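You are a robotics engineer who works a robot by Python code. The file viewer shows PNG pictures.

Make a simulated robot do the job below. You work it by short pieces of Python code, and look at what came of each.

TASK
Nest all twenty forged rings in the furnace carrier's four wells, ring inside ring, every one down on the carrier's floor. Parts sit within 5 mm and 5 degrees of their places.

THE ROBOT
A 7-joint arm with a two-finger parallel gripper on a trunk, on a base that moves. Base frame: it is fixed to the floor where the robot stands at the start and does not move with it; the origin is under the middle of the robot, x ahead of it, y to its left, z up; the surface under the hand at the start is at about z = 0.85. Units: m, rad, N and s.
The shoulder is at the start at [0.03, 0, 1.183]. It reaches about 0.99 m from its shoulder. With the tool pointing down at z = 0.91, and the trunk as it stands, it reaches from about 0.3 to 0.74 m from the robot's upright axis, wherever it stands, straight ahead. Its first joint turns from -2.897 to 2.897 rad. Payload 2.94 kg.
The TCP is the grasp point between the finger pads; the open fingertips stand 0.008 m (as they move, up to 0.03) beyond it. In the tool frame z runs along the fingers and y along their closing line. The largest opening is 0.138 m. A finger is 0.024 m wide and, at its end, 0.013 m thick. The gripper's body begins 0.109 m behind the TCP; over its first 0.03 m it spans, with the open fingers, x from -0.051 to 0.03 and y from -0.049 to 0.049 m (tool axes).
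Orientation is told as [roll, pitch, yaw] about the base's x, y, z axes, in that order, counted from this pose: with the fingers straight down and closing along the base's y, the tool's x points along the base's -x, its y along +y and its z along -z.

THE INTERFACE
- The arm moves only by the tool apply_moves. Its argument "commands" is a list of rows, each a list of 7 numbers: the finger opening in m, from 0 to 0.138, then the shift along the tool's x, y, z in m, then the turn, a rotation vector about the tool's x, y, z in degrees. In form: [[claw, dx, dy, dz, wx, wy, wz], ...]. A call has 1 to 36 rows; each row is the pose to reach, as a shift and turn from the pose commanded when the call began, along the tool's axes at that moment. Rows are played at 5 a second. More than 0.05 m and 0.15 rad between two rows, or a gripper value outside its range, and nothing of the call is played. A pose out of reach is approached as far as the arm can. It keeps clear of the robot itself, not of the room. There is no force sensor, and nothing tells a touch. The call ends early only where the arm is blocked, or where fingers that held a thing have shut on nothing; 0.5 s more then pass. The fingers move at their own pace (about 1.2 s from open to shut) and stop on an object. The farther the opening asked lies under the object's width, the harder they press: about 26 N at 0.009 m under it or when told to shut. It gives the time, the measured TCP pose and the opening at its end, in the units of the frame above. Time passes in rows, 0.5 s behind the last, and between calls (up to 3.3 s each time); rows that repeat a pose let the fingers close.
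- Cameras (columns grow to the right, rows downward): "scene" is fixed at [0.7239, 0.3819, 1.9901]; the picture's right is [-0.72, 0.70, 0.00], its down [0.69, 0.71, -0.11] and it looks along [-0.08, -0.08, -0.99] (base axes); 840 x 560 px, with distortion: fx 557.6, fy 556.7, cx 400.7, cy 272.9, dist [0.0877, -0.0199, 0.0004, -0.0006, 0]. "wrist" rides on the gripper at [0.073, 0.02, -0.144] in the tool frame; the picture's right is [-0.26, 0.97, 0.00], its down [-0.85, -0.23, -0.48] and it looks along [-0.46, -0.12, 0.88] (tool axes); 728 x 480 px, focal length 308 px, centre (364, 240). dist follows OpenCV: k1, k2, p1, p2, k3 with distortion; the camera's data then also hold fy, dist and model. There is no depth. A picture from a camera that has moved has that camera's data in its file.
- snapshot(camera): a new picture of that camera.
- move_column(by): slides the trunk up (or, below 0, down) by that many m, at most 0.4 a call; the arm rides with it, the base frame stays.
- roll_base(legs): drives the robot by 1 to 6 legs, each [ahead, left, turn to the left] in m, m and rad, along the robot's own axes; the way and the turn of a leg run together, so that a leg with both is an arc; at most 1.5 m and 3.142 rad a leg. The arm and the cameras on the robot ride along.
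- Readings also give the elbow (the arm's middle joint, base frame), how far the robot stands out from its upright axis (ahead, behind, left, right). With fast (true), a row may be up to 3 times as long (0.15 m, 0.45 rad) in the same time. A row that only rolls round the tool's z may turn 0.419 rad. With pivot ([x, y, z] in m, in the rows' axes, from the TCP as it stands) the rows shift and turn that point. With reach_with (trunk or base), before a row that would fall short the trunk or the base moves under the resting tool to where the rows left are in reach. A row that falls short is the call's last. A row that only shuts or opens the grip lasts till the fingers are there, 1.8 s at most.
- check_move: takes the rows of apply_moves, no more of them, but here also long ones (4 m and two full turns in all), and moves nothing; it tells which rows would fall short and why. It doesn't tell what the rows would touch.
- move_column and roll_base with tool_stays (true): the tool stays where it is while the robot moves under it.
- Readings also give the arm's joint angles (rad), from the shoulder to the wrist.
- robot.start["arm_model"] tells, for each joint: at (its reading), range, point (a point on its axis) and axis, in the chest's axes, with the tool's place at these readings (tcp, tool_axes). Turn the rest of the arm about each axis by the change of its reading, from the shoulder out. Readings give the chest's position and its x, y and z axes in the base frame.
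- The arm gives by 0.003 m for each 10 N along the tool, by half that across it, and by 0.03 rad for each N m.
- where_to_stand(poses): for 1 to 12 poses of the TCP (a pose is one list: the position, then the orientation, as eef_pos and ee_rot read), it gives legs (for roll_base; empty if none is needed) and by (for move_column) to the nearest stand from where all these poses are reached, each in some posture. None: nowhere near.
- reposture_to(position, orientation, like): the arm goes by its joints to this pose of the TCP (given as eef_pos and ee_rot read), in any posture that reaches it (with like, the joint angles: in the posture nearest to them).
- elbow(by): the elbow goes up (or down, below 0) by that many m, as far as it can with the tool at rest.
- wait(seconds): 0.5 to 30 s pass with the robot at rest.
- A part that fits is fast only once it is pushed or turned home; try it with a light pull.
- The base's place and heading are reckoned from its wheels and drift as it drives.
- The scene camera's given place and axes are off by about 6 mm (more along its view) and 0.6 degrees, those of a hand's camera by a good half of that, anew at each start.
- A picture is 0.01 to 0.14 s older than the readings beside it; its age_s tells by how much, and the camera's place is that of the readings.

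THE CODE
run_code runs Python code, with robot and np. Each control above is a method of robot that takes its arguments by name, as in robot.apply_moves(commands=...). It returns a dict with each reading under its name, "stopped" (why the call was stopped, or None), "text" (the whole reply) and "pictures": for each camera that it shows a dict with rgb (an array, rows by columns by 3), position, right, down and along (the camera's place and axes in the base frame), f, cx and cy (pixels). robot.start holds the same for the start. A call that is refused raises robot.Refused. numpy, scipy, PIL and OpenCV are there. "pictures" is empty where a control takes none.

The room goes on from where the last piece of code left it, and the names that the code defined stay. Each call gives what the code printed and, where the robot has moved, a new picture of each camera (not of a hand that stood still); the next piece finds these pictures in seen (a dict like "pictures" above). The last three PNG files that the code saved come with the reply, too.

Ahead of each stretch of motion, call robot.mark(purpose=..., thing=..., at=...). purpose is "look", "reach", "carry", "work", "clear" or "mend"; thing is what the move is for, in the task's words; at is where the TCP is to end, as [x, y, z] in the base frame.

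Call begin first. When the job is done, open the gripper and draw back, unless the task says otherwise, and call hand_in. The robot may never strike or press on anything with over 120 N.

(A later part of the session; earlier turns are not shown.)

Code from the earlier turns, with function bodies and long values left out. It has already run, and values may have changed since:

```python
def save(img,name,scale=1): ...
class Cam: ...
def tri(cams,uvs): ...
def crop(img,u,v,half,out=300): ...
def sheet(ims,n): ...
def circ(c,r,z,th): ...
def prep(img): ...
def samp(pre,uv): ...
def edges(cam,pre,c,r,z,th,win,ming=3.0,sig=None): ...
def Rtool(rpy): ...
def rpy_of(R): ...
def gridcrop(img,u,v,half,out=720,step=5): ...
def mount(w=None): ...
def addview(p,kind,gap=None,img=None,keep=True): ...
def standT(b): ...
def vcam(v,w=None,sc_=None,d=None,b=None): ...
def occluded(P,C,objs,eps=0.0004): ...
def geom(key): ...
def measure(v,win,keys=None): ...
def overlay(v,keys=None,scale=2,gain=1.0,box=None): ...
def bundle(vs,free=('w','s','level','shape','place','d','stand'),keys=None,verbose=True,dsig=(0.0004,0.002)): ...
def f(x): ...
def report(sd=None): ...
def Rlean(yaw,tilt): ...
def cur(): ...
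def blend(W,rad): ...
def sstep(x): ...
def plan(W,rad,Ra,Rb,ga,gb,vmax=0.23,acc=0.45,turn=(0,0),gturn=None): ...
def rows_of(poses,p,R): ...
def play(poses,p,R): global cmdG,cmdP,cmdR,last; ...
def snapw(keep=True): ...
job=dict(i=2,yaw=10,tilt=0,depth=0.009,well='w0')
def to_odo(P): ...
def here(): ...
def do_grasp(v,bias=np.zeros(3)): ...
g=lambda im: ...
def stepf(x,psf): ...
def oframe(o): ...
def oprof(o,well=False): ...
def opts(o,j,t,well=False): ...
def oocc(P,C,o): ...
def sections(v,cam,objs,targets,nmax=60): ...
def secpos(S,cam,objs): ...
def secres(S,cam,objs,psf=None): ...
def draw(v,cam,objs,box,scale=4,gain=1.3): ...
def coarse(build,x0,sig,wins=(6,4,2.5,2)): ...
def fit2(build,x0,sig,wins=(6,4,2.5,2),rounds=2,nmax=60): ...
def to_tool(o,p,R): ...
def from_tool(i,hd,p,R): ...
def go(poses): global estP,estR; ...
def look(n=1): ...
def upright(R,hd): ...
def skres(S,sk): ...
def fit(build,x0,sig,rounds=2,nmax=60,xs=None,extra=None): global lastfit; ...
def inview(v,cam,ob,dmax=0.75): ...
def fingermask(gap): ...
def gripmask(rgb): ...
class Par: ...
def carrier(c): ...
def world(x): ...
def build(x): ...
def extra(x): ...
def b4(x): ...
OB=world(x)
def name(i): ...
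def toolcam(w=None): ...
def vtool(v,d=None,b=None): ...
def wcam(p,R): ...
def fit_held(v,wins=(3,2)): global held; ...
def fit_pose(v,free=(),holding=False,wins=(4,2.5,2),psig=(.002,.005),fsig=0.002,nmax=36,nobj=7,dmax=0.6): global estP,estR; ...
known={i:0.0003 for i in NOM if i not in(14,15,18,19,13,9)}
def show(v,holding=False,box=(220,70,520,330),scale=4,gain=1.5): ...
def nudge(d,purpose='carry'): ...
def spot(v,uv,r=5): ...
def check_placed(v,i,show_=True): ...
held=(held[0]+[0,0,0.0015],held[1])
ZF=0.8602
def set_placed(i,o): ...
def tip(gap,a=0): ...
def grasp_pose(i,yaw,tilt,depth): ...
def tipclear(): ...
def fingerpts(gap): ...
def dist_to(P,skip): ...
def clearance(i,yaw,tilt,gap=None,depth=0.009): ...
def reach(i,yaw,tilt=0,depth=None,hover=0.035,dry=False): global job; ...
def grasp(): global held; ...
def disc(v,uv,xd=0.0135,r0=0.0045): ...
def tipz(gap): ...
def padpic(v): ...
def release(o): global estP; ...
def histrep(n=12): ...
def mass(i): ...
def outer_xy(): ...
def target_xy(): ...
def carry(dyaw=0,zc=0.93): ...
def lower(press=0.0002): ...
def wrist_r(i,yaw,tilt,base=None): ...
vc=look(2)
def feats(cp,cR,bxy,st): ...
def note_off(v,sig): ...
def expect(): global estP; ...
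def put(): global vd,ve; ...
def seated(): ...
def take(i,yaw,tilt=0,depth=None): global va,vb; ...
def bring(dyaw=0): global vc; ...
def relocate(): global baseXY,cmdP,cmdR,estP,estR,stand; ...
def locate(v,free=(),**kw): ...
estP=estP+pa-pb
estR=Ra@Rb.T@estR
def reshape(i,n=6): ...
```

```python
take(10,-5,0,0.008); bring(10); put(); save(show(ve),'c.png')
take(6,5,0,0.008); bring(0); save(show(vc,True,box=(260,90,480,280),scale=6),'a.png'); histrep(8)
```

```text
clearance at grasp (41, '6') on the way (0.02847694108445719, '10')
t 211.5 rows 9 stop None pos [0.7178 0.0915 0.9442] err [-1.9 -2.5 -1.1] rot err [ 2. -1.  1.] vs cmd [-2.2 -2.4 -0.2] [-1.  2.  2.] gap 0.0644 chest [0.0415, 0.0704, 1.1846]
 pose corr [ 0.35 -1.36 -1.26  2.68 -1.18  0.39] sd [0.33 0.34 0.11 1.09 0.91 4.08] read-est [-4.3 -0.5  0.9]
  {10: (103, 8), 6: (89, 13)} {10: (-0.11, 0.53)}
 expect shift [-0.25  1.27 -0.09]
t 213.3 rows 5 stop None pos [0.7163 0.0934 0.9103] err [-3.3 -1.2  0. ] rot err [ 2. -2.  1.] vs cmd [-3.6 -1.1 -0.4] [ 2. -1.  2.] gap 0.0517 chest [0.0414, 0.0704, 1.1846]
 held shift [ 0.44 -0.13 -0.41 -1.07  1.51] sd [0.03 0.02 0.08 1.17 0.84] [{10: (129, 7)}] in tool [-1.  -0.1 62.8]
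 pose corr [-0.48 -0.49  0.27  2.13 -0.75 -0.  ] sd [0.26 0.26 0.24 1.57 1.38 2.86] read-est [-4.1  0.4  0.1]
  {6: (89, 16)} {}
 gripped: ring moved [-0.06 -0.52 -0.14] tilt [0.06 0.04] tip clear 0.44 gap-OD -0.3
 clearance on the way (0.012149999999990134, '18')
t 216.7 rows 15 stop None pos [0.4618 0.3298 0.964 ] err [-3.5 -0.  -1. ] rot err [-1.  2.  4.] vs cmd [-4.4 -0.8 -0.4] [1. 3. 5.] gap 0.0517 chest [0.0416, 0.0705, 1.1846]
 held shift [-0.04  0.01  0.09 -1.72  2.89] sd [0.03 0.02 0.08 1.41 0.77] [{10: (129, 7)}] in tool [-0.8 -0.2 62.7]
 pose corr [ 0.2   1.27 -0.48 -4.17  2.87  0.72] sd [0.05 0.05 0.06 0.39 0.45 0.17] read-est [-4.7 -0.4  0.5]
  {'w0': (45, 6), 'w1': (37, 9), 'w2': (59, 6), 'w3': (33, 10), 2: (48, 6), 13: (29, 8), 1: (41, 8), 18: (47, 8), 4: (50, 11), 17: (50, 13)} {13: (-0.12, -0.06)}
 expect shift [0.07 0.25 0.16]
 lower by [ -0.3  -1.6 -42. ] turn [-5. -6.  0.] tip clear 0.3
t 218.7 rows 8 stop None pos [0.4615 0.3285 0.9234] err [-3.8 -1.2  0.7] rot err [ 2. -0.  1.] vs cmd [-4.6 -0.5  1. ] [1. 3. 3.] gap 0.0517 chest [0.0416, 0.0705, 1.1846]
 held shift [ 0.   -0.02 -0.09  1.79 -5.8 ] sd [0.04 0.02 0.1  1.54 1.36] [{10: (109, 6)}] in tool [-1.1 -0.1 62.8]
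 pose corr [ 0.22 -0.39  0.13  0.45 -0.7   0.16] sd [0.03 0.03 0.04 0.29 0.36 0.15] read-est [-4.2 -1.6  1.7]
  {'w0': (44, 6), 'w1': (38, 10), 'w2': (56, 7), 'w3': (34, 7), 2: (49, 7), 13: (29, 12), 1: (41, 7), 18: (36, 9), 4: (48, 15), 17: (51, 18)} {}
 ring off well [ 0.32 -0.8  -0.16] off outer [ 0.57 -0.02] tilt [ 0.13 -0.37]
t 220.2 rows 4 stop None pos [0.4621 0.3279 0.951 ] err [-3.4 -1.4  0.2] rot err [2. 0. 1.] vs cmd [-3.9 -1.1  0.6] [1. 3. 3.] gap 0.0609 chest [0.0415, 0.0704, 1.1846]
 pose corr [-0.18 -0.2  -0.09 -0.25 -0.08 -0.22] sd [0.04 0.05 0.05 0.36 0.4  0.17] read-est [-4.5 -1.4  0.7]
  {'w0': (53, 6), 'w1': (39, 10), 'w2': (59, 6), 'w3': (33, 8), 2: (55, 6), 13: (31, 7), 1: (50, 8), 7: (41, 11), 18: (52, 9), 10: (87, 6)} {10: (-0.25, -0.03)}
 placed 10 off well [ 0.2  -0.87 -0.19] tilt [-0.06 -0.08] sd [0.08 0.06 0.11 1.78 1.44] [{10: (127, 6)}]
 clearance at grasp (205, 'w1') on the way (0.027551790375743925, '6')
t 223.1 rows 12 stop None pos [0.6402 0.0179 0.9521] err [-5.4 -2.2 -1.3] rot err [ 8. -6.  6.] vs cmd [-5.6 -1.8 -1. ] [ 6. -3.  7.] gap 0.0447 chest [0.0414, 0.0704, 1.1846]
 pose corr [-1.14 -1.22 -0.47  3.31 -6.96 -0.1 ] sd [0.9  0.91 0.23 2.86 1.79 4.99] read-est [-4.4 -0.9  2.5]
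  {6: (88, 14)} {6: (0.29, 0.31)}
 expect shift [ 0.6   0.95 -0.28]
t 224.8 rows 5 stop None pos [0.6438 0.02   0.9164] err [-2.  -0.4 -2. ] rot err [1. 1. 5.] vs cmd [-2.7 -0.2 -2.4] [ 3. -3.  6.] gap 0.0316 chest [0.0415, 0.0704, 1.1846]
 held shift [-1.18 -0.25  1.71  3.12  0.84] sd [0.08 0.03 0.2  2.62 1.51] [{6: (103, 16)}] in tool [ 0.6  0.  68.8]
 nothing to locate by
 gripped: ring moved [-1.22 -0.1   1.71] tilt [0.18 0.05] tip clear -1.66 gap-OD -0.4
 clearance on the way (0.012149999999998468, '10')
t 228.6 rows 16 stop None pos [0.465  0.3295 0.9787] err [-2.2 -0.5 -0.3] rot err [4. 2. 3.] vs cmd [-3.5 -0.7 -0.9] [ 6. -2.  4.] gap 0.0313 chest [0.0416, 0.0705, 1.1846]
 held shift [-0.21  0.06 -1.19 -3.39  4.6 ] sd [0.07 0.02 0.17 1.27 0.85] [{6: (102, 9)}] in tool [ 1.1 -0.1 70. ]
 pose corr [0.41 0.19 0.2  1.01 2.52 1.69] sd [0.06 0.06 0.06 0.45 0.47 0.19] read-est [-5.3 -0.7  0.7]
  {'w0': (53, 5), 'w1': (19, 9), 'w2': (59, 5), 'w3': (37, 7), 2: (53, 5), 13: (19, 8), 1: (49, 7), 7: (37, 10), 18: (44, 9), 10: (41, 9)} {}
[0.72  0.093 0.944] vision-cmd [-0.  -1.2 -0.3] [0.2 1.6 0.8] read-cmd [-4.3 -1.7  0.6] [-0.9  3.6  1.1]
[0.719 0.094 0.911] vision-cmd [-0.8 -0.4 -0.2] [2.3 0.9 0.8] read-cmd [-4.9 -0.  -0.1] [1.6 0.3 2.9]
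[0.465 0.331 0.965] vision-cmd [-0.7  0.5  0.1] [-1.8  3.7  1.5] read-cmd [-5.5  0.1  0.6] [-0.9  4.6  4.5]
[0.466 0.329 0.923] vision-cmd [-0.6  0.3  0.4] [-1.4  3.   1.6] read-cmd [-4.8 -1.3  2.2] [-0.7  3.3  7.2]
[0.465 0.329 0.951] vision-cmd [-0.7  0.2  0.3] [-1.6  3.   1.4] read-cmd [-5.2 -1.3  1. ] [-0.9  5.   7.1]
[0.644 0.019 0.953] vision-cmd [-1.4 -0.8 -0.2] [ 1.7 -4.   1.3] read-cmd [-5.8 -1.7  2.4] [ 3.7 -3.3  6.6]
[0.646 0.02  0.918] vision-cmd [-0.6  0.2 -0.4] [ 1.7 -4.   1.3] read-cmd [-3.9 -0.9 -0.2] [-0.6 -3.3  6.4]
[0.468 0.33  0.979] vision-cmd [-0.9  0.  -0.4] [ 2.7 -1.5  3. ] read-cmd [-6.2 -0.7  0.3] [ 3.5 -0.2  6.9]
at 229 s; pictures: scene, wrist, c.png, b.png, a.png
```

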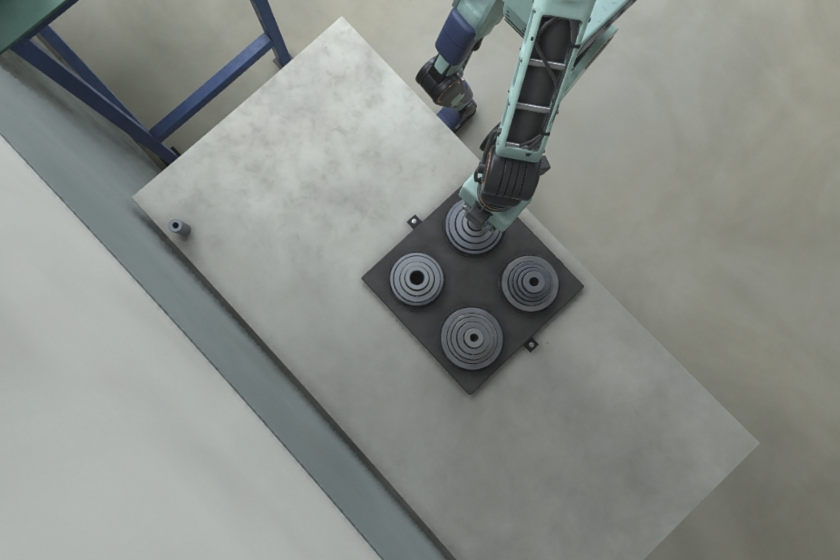

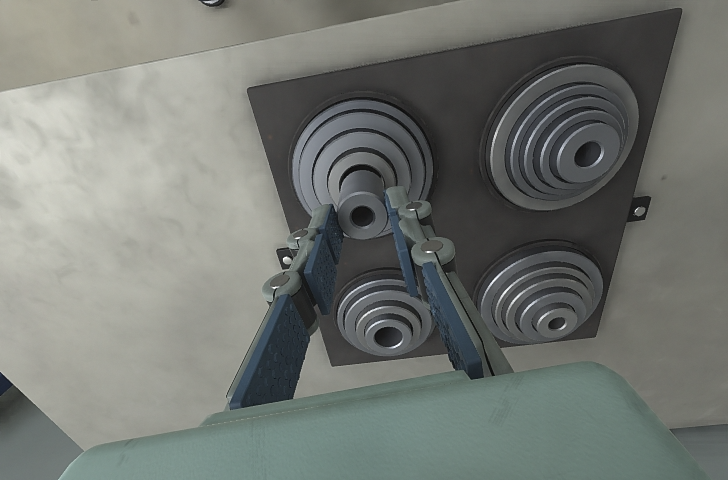

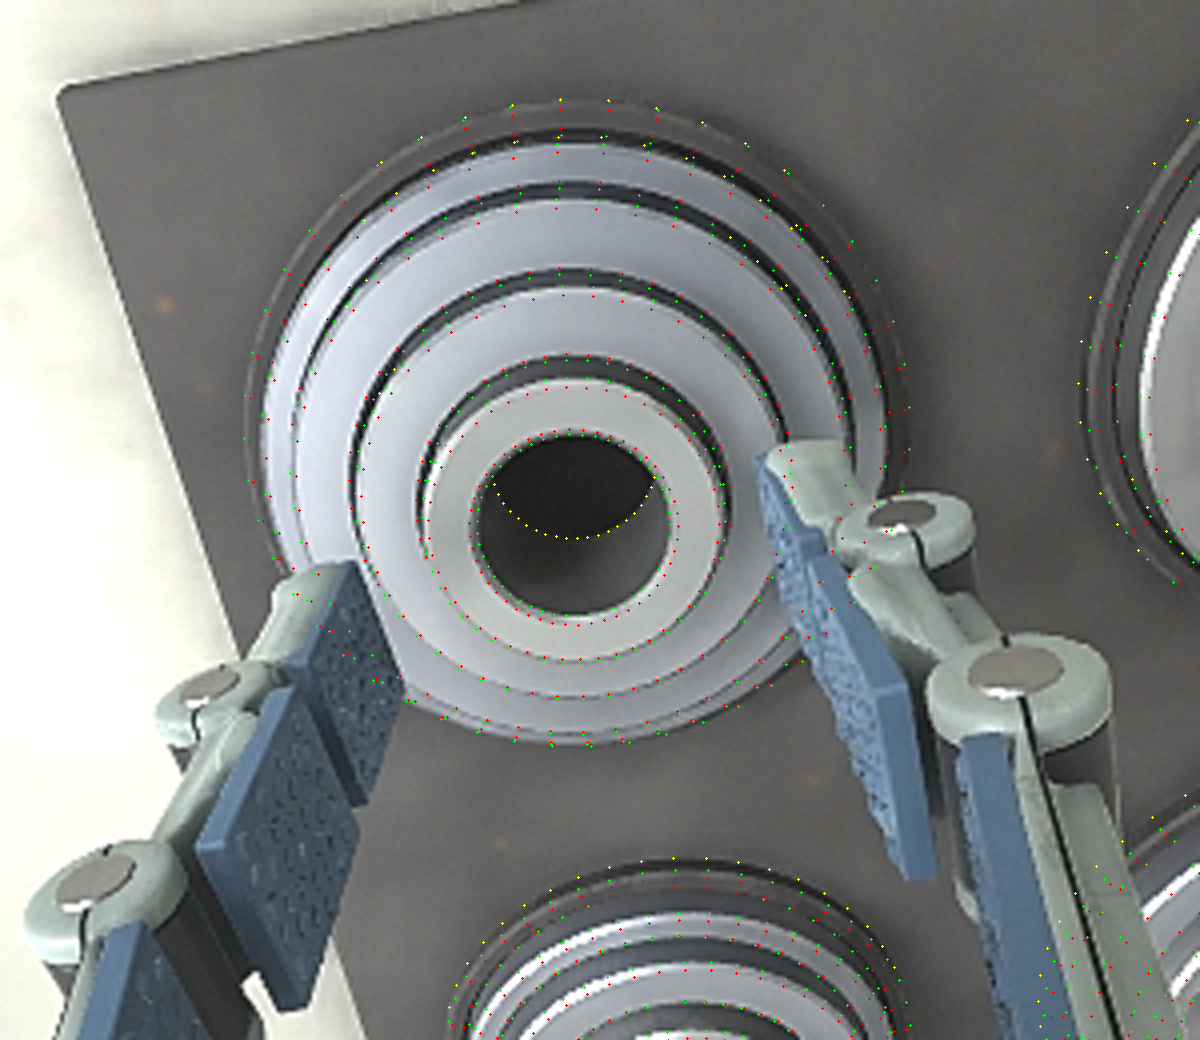

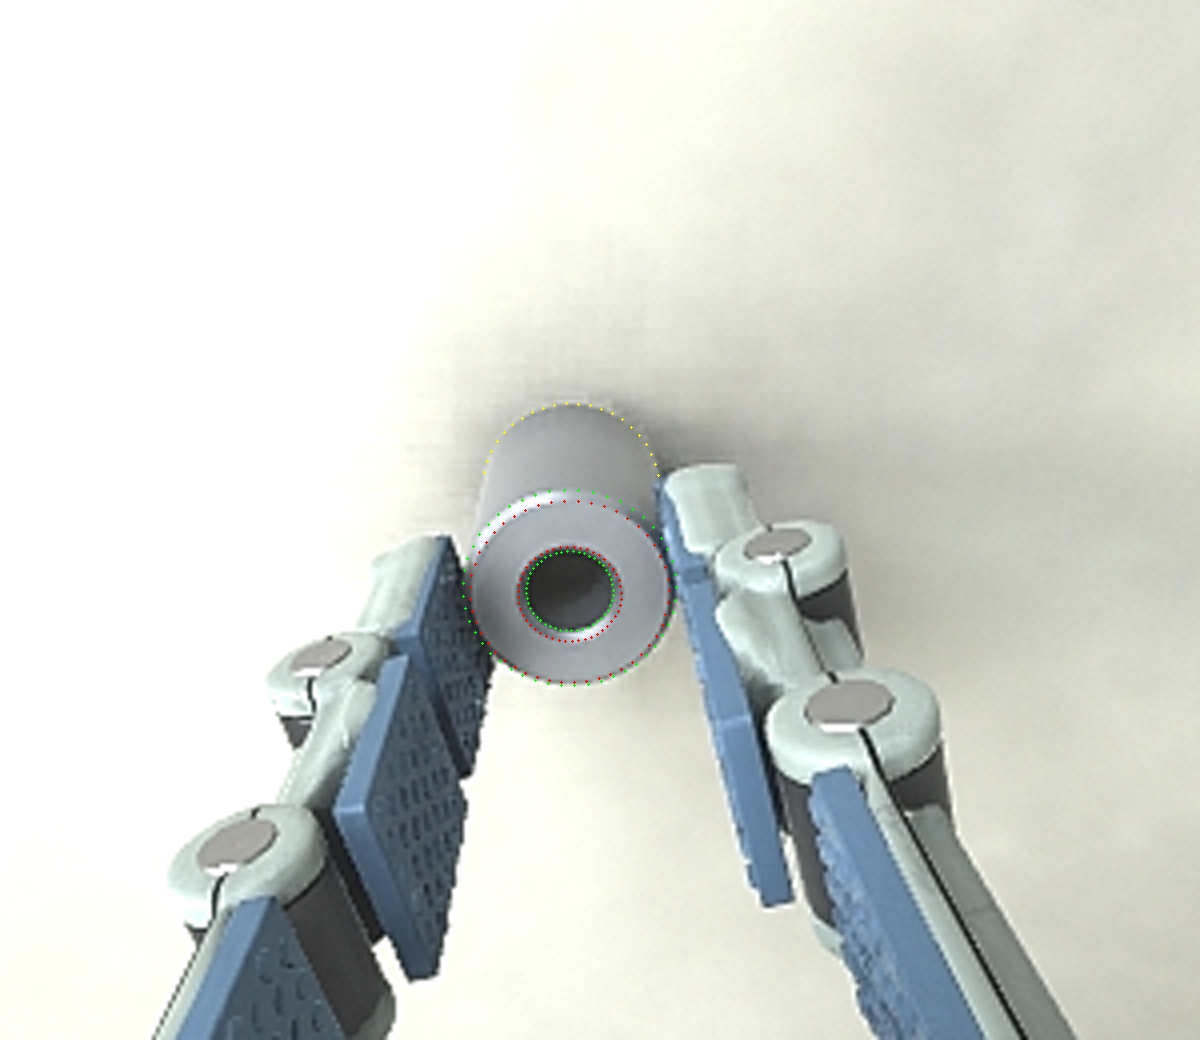

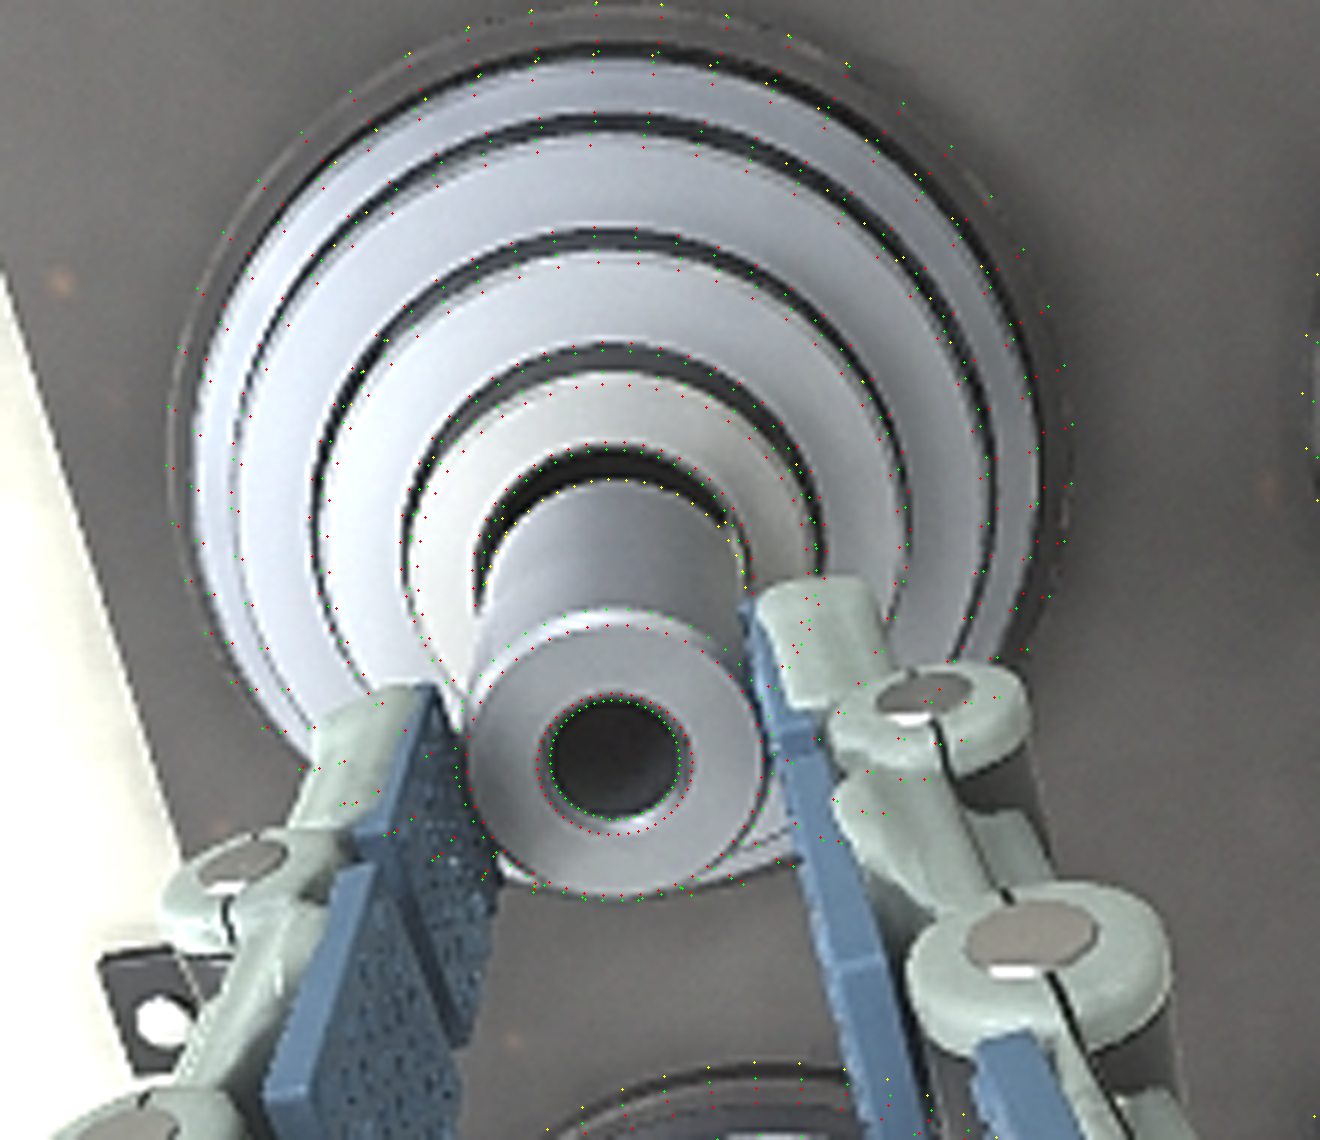

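```python
put(); save(show(ve),'c.png')
va=reach(9,-10,28.5,0.009); save(show(va,box=(260,90,480,280),scale=6),'a.png'); save(padpic(va),'b.png'); histrep(4)
```

```text
expect shift [0.17 0.44 0.54]
 lower by [ -0.5  -0.7 -48.9] turn [-2. -7.  0.] tip clear -0.5
t 230.3 rows 8 stop None pos [0.4643 0.3288 0.9315] err [-3.  -1.1  0.7] rot err [1. 7. 3.] vs cmd [-3.6 -0.5  0.8] [3. 5. 6.] gap 0.0313 chest [0.0416, 0.0705, 1.1846]
 held shift [-0.26  0.05  0.51 -4.4   8.22] sd [0.16 0.04 0.4  6.14 6.87] [{6: (80, 10)}] in tool [ 1.7 -0.2 69.5]
 pose corr [ 0.64 -0.12  0.04 -2.9   6.87  0.12] sd [0.04 0.04 0.04 0.36 0.43 0.19] read-est [-5.4 -1.9  1. ]
  {'w0': (52, 5), 'w1': (17, 10), 'w2': (58, 7), 'w3': (36, 6), 2: (52, 5), 13: (23, 9), 1: (45, 7), 7: (28, 13), 18: (36, 8), 10: (28, 9)} {}
 ring off well [-0.44 -0.98  1.19] off outer [-0.47 -0.14] tilt [-0.42  0.86]
t 231.7 rows 4 stop None pos [0.4634 0.3278 0.9598] err [-4.5 -2.   0.9] rot err [ 6. -2.  3.] vs cmd [-4.4 -1.5  1.1] [5. 3. 6.] gap 0.0408 chest [0.0414, 0.0704, 1.1846]
 pose corr [-0.67 -0.8   0.63  0.85 -1.92 -0.01] sd [0.06 0.06 0.05 0.41 0.51 0.19] read-est [-5.4 -1.6  0.9]
  {'w0': (53, 5), 'w1': (29, 12), 'w2': (60, 6), 'w3': (36, 8), 2: (55, 5), 13: (28, 7), 1: (49, 8), 18: (46, 9), 10: (48, 9), 6: (71, 8)} {6: (0.94, 0.27)}
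 placed 6 off well [ 0.34 -0.71  0.26] tilt [-0.03  0.09] sd [0.44 0.32 0.36 6.89 7.06] [{6: (87, 9)}]
 clearance at grasp (370, 'w1') on the way (0.026604745514087834, '9')
t 235.4 rows 16 stop None pos [ 0.8793 -0.0743  0.9522] err [-5.3 -2.2 -1.7] rot err [ 1. -2.  1.] vs cmd [-4.6 -1.2 -2.6] [2. 2. 5.] gap 0.0381 chest [0.0414, 0.0704, 1.1846]
 pose corr [-2.11 -1.39 -1.89  0.68  1.6  -0.2 ] sd [0.92 0.91 0.25 2.69 1.98 4.98] read-est [-4.5 -0.1  1.8]
  {9: (82, 18)} {9: (0.53, 0.35)}
[0.468 0.33  0.979] vision-cmd [-0.9  0.  -0.4] [ 2.7 -1.5  3. ] read-cmd [-6.2 -0.7  0.3] [ 3.5 -0.2  6.9]
[0.468 0.33  0.931] vision-cmd [0.  0.5 0.1] [-0.2  5.4  3.1] read-cmd [-5.4 -1.5  1.1] [-1.2  8.1  5.5]
[0.467 0.329 0.959] vision-cmd [-0.5 -0.3  0.8] [0.6 3.5 3.1] read-cmd [-5.9 -1.9  1.6] [2.5 5.9 7.3]
[ 0.882 -0.073  0.952] vision-cmd [-1.4 -0.4 -2.8] [1.3 5.1 2.9] read-cmd [-5.9 -0.5 -1. ] [1.9 4.7 5.6]
at 235 s; pictures: scene, wrist, c.png, a.png, b.png
```

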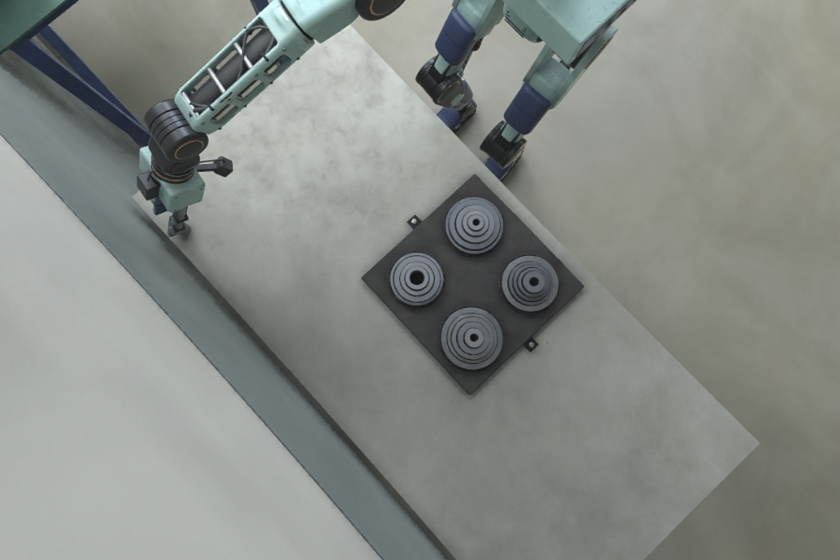

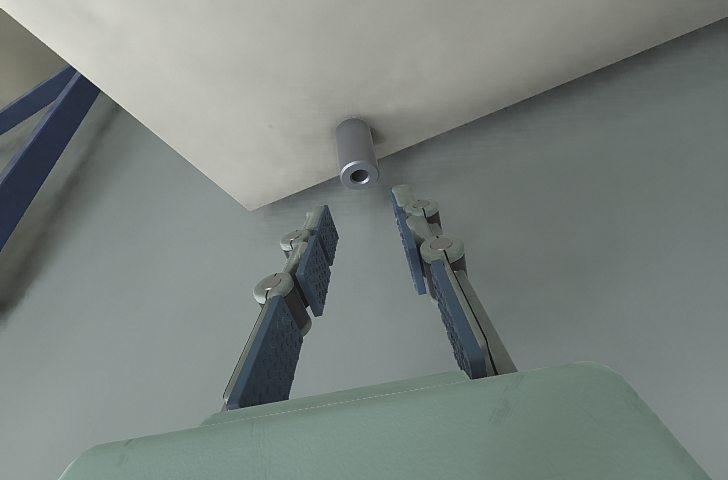

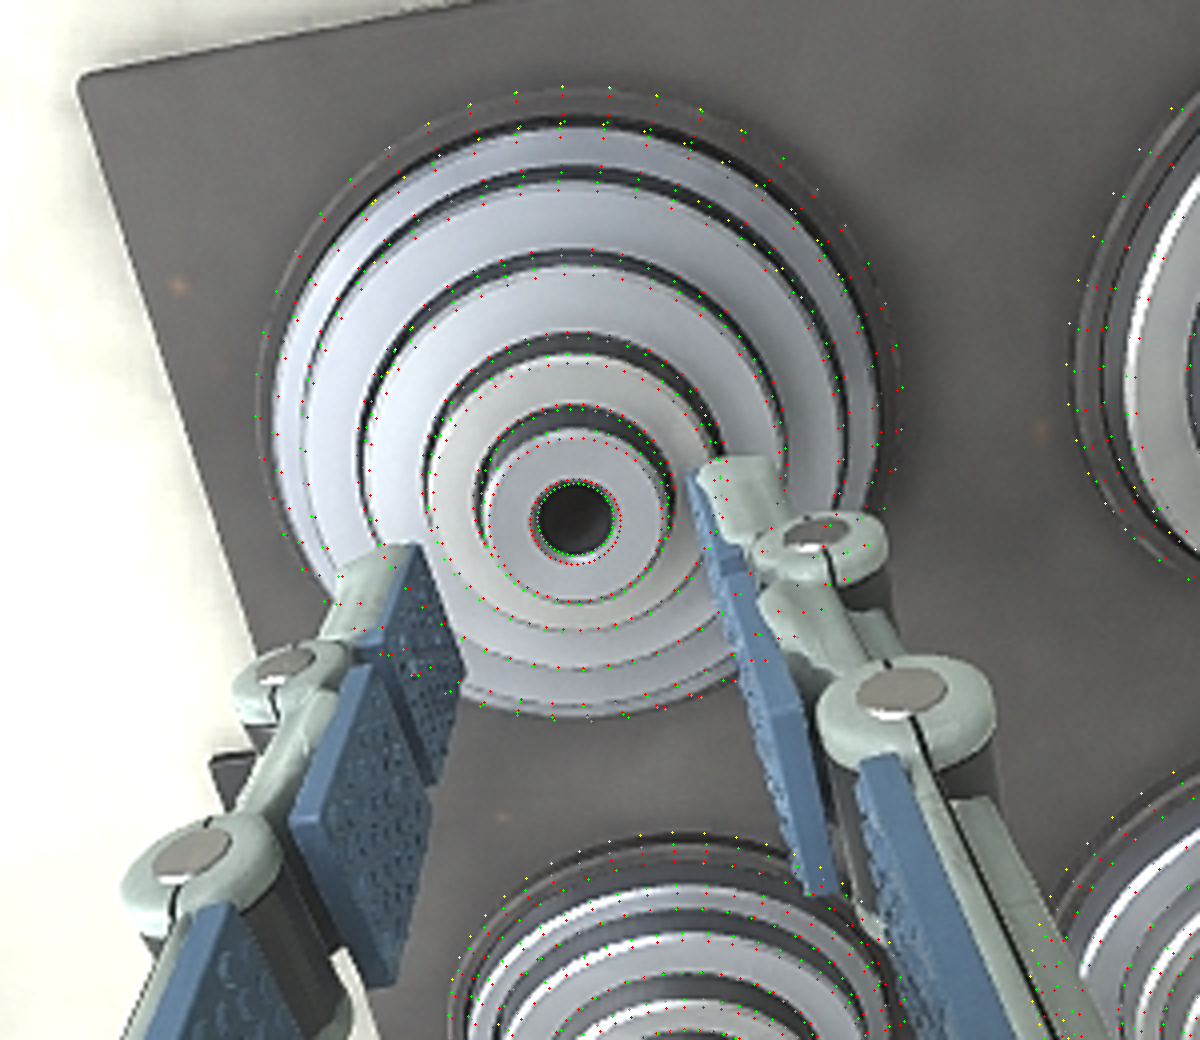

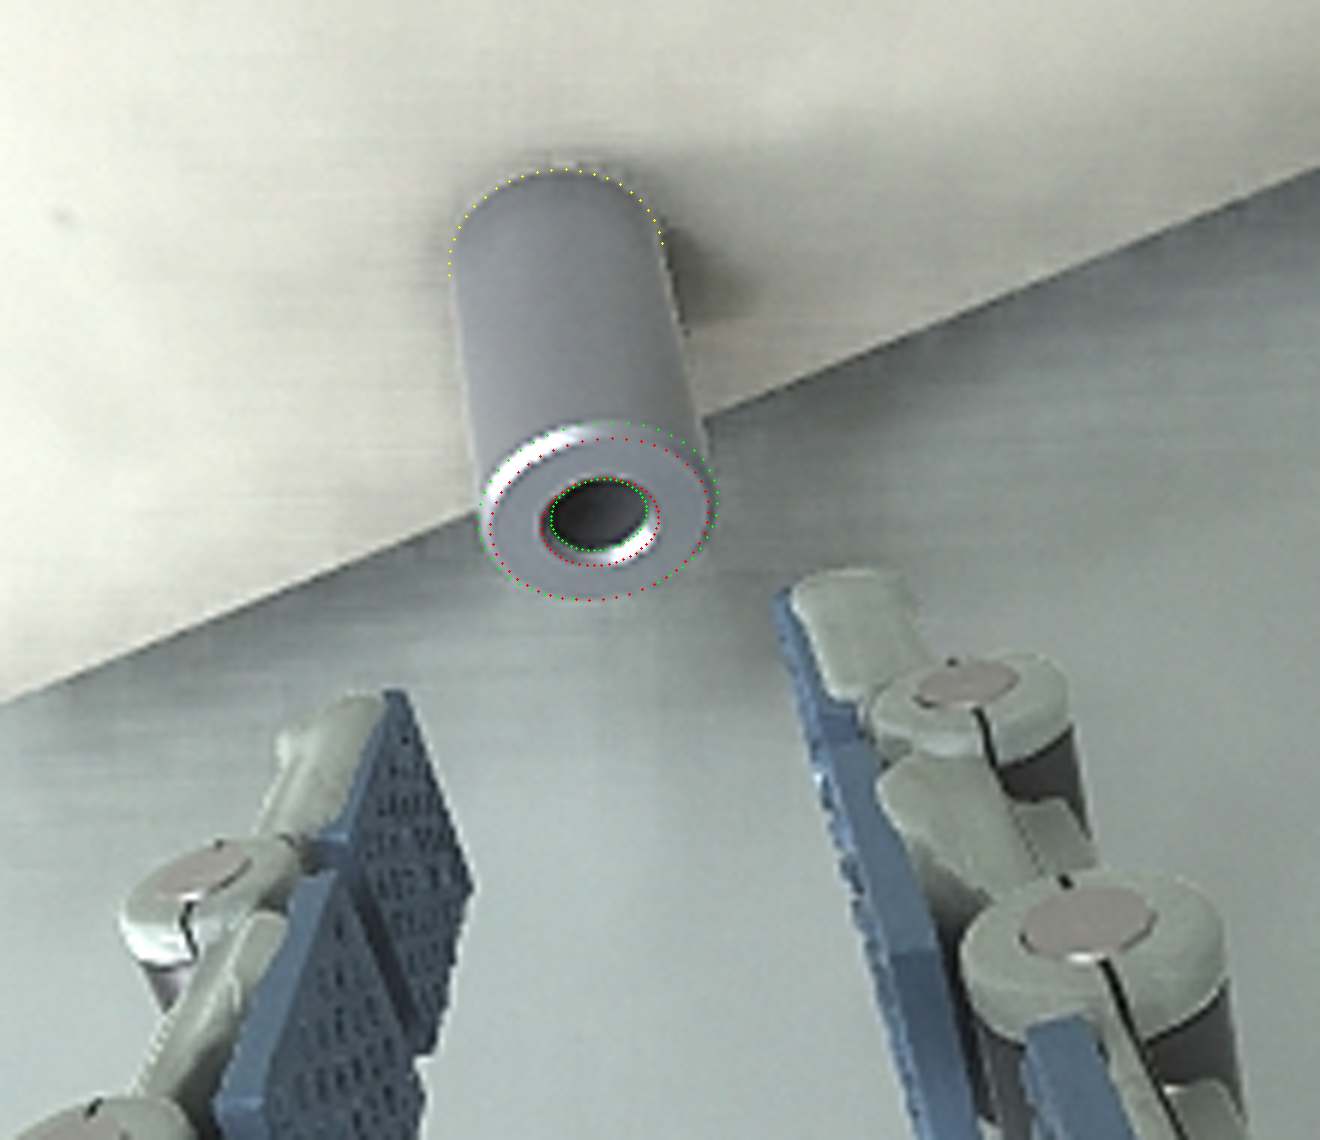

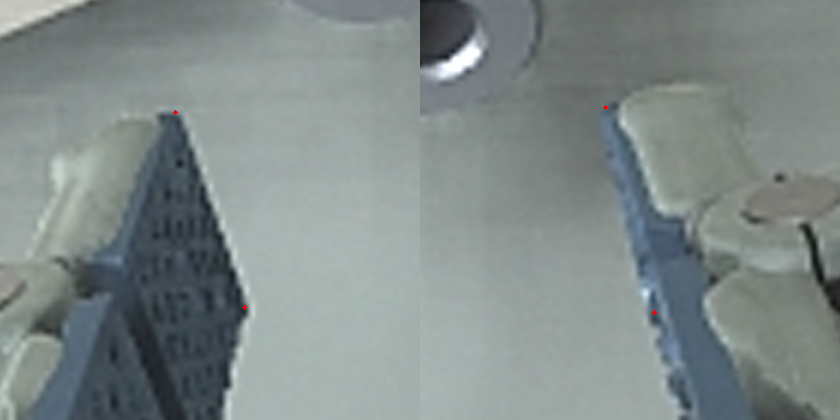

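```python
d=np.array([0.00045,0.0003,0]); OB[9][:3]-=d; va['d'][:3]-=d; estP=estP-d
note_off(va,.9); expect(); job['depth']=0.0093
vb=grasp(); save(show(vb,True,box=(260,90,480,280),scale=6),'a.png')
R_=upright(estR,held); print('low corner from ring axis',(R_@(tip(0.0266,1)-held[0])*1000).round(1))
```

```text
expect shift [0.56 0.55 1.24]
t 237.2 rows 5 stop None pos [ 0.8841 -0.0727  0.9176] err [-0.6 -0.6 -1. ] rot err [-2. -7.  2.] vs cmd [-2.  -0.7 -2.5] [-1. -2.  5.] gap 0.0269 chest [0.0414, 0.0704, 1.1846]
 held shift [-0.44 -0.    0.91  8.5   6.37] sd [0.2  0.08 0.17 2.5  1.74] [{9: (73, 15)}] in tool [24.3  0.3 66.2]
 nothing to locate by
 gripped: ring moved [-0.74  0.4   0.91] tilt [0.49 0.36] tip clear -2.20 gap-OD -0.1
low corner from ring axis [-5.5  1.  36.8]
at 237 s; pictures: scene, wrist, a.png
```

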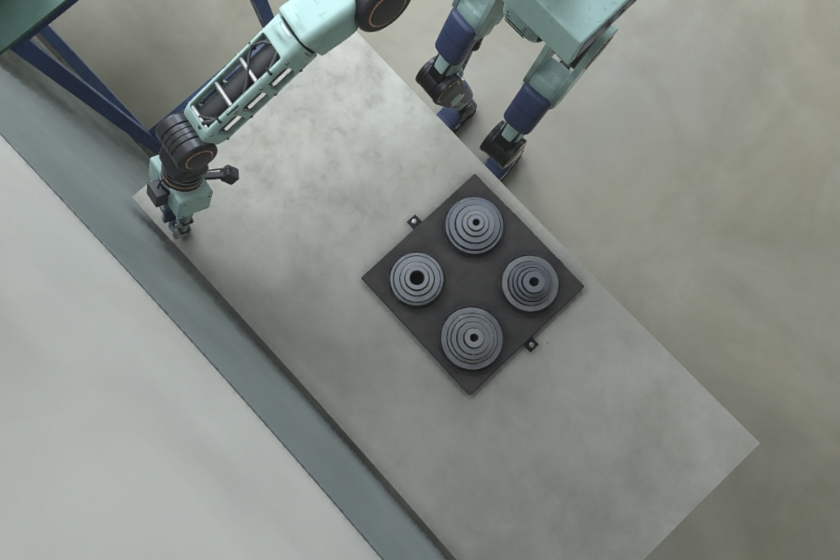

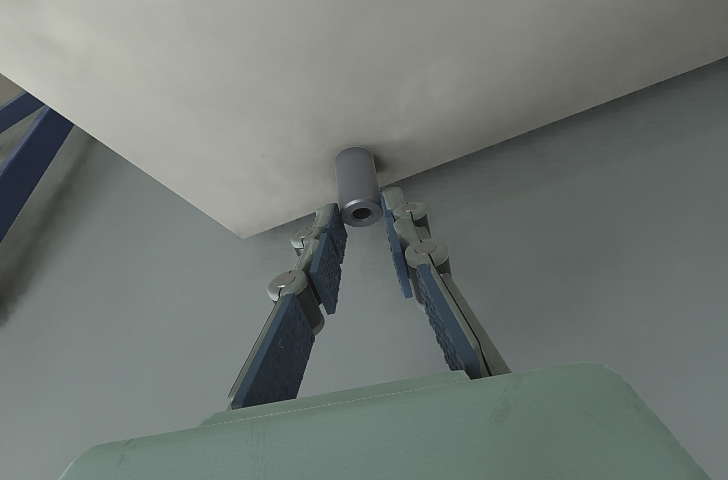

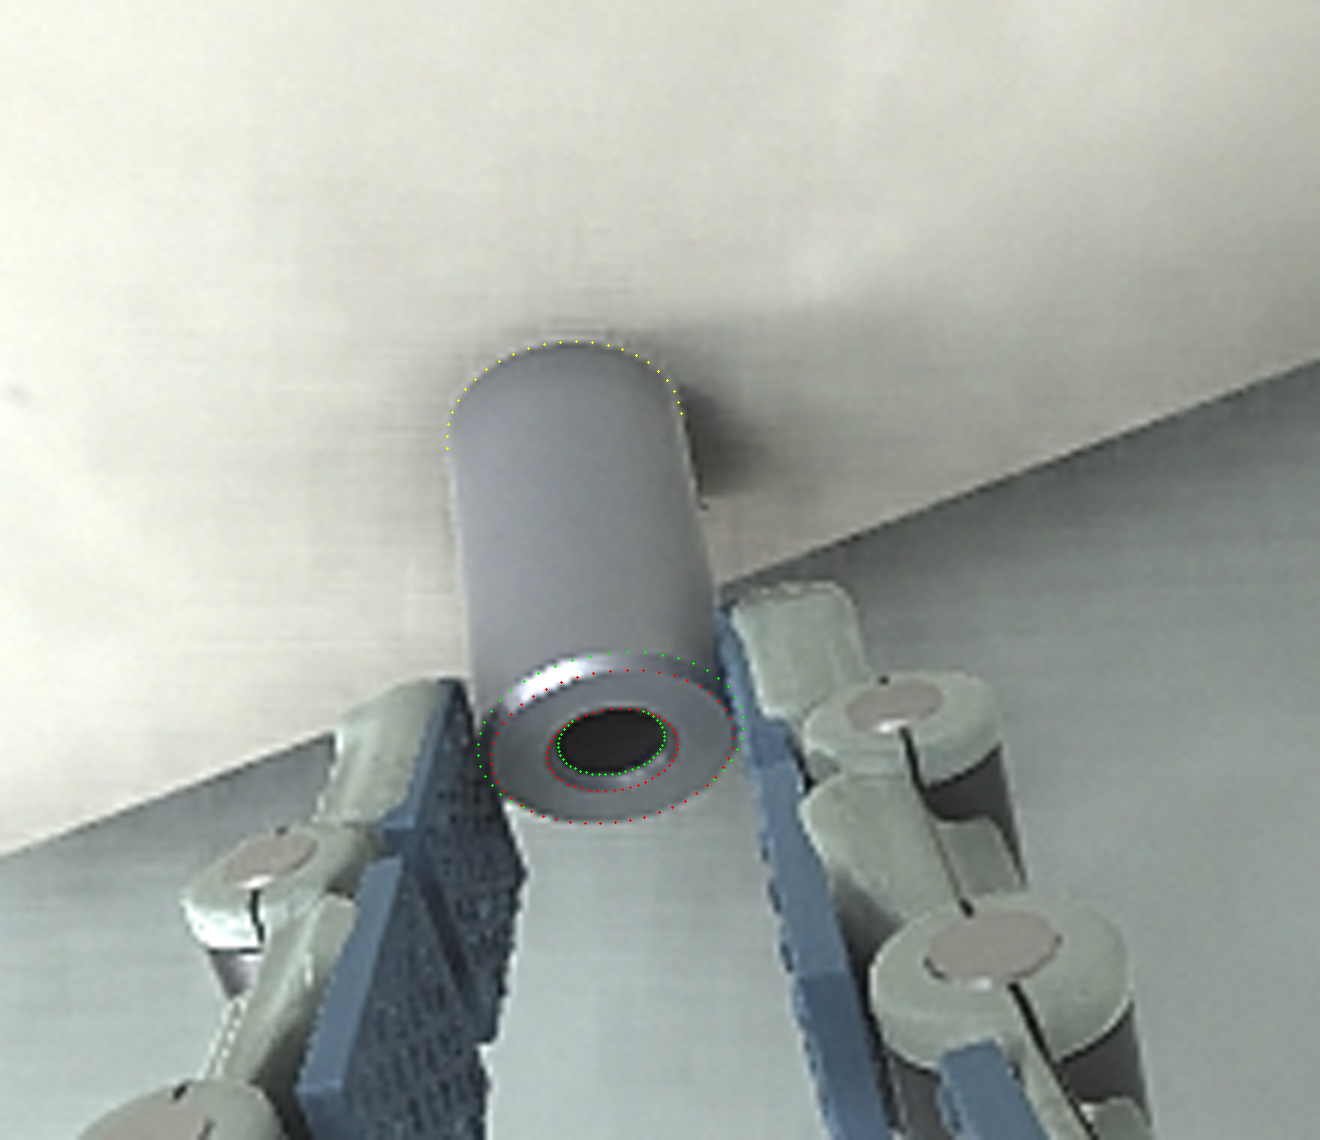

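```python
bring(10); save(show(vc,True,box=(260,70,480,280),scale=6),'a.png'); histrep(2); print(tipclear())
```

```text
clearance on the way (0.012150000000000022, '11')
t 241.4 rows 19 stop None pos [0.6135 0.3274 0.9784] err [-2.3 -0.5 -1.5] rot err [ 6. -2. -2.] vs cmd [-4.6 -1.5 -1.2] [8. 3. 0.] gap 0.0269 chest [0.0416, 0.0705, 1.1846]
 held shift [-0.04 -0.02 -0.04 -7.04  0.6 ] sd [0.14 0.04 0.12 1.83 1.29] [{9: (74, 11)}] in tool [24.4 -0.1 66.2]
 pose corr [ 0.59  0.26 -2.49  3.93 -2.58 -7.04] sd [0.07 0.05 0.05 0.35 0.66 0.34] read-est [-2.8 -1.7 -0.1]
  {'w1': (57, 7), 'w3': (28, 8), 13: (52, 8), 19: (33, 14), 7: (52, 8), 16: (52, 13), 12: (50, 12), 15: (58, 17), 11: (51, 10), 3: (72, 10)} {3: (-0.12, -0.06)}
[ 0.885 -0.072  0.919] vision-cmd [-1.5 -0.1 -1.6] [1.3 5.1 2.9] read-cmd [-4.4 -0.1 -1.2] [-3.3 -0.9  5.1]
[0.616 0.328 0.977] vision-cmd [-1.7 -0.7 -2.2] [ 5.3  2.5 -4.1] read-cmd [-4.5 -2.4 -2.3] [5.9 3.5 1.3]
-0.0021645165685226925
at 241 s; pictures: scene, wrist, a.png
```

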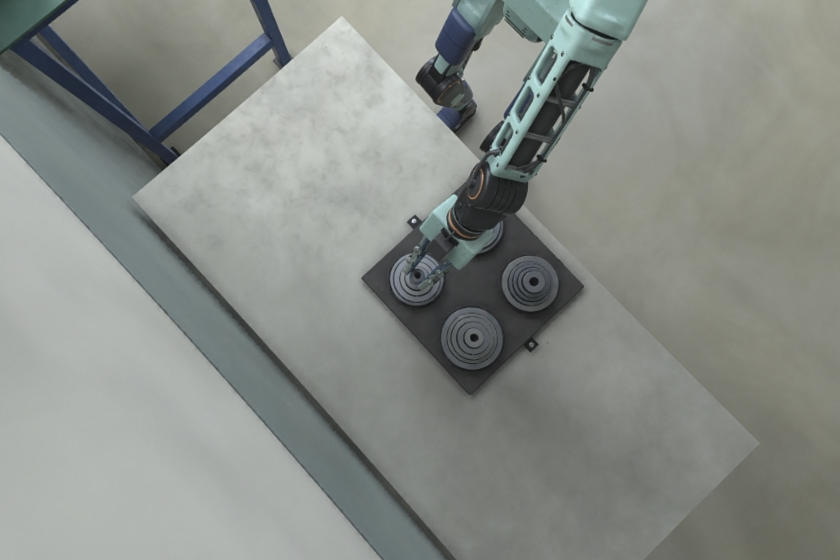

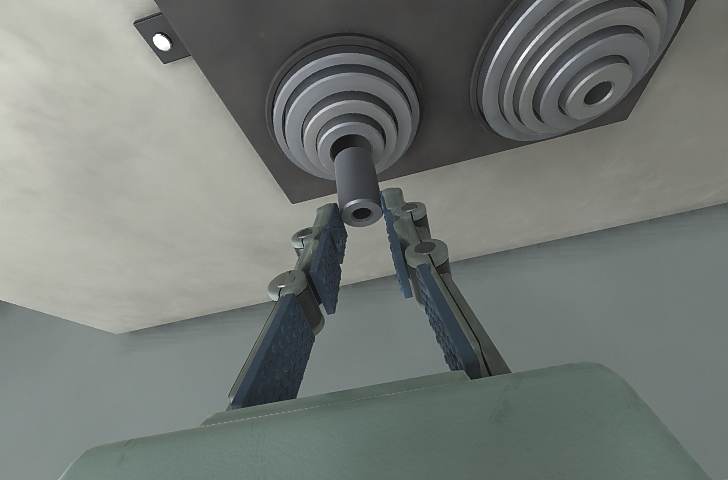

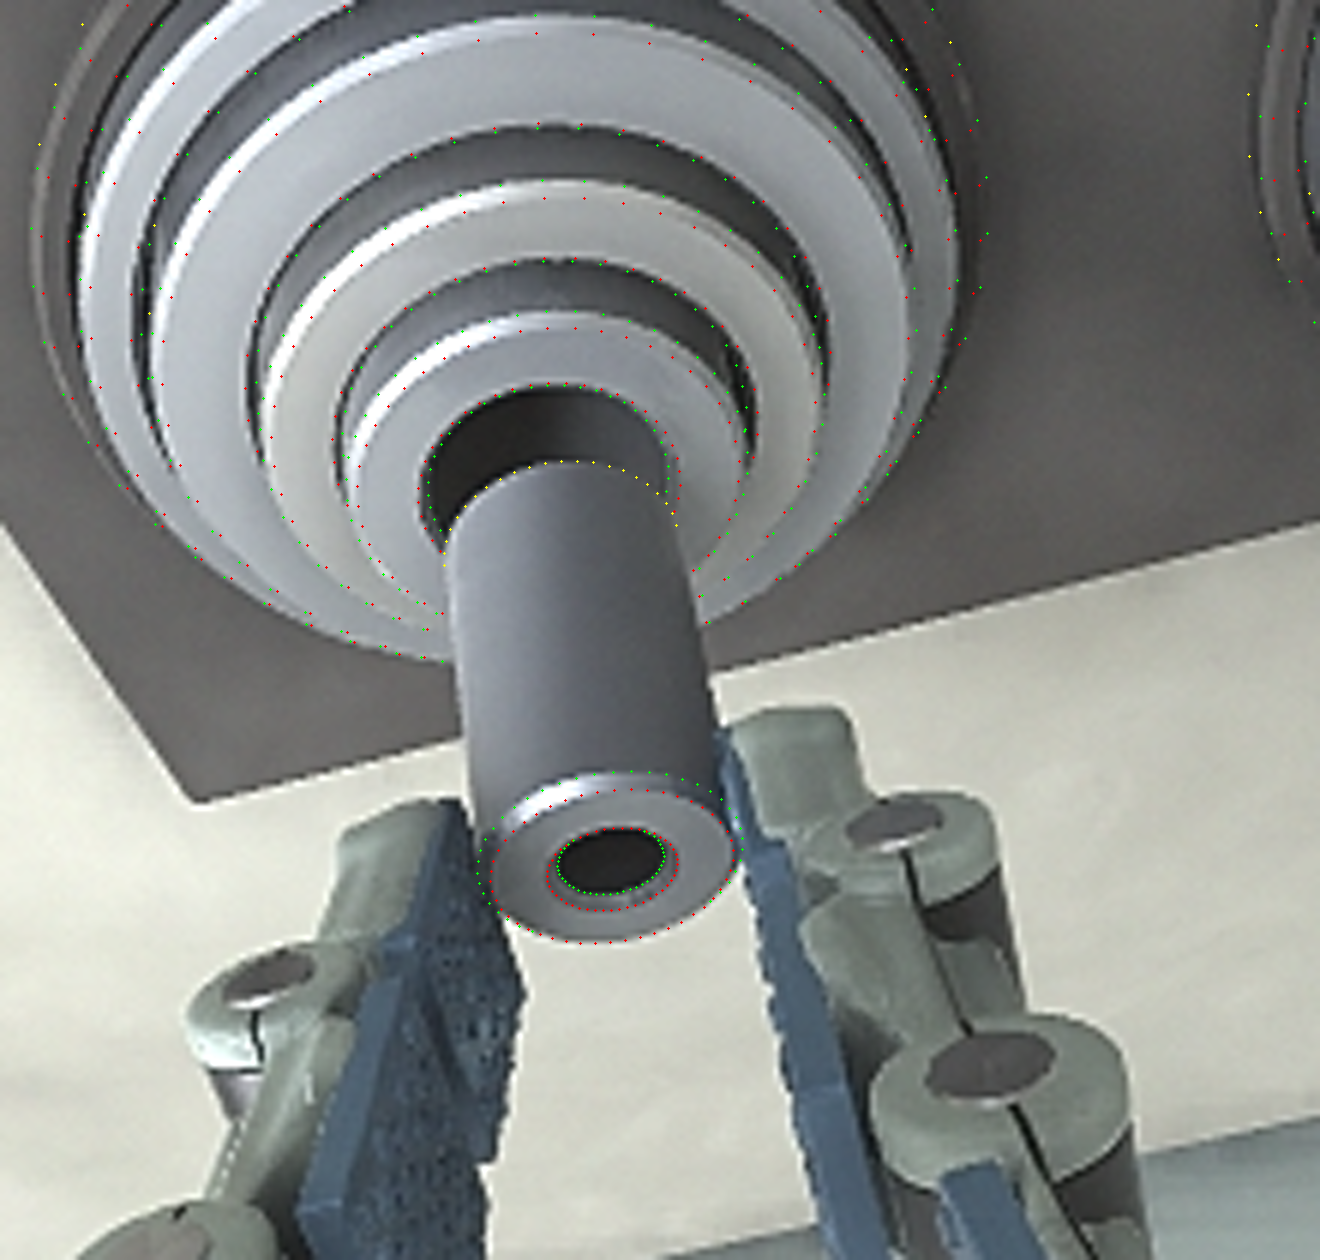

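```python
expect(); r=lower(); assert not r['stopped']
vd,o=seated(); save(show(vd,True,box=(260,70,480,280),scale=6),'b.png')
assert o[2]-ZF<0.0045 and abs(o[3:5]).max()<0.03
ve=release(o); save(show(ve,box=(260,70,480,280),scale=6),'a.png')
```

```text
expect shift [0.37 0.53 1.42]
 lower by [ -1.   -0.9 -46.6] turn [-3.  2.  2.] tip clear -2.2
t 243.2 rows 8 stop None pos [0.6123 0.3262 0.9333] err [-3.5 -1.7  1.1] rot err [ 0. -1.  5.] vs cmd [-4.9 -1.6  0.4] [5. 1. 1.] gap 0.0269 chest [0.0415, 0.0704, 1.1846]
 held shift [-0.91  0.12  0.73 -2.96  6.82] sd [0.58 0.1  0.46 4.91 4.37] [{9: (56, 13)}] in tool [25.1 -0.1 64.9]
 pose corr [ 0.07 -0.48 -0.13 -2.53 -2.57  0.6 ] sd [0.04 0.03 0.05 0.33 0.58 0.33] read-est [-4.6 -1.7  0.5]
  {'w1': (54, 8), 'w3': (33, 9), 13: (43, 8), 19: (39, 12), 7: (42, 11), 16: (48, 16), 12: (41, 18), 15: (54, 18), 11: (28, 20), 3: (72, 10)} {11: (-0.14, 0.07)}
 ring off well [-1.03 -0.67  2.89] off outer [-0.55 -0.73] tilt [-0.31  0.24]
t 244.6 rows 4 stop None pos [0.6124 0.3264 0.9614] err [-3.4 -1.   1.4] rot err [3. 1. 4.] vs cmd [-4.8 -1.5  0.5] [5. 1. 1.] gap 0.0361 chest [0.0414, 0.0704, 1.1846]
 pose corr [-0.1   0.3   1.15  0.44 -0.19  0.14] sd [0.04 0.04 0.04 0.33 0.54 0.32] read-est [-4.1 -0.4  1.9]
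  {'w1': (56, 8), 'w3': (30, 6), 13: (50, 7), 19: (41, 14), 7: (53, 9), 16: (50, 16), 12: (56, 12), 11: (59, 12), 3: (72, 10), 9: (66, 12)} {9: (1.24, 0.62)}
 placed 9 off well [ 0.16 -0.2   0.4 ] tilt [-0.25 -0.38] sd [0.59 0.27 0.4  5.51 5.02] [{9: (66, 10)}]
at 245 s; pictures: scene, wrist, b.png, a.png
```

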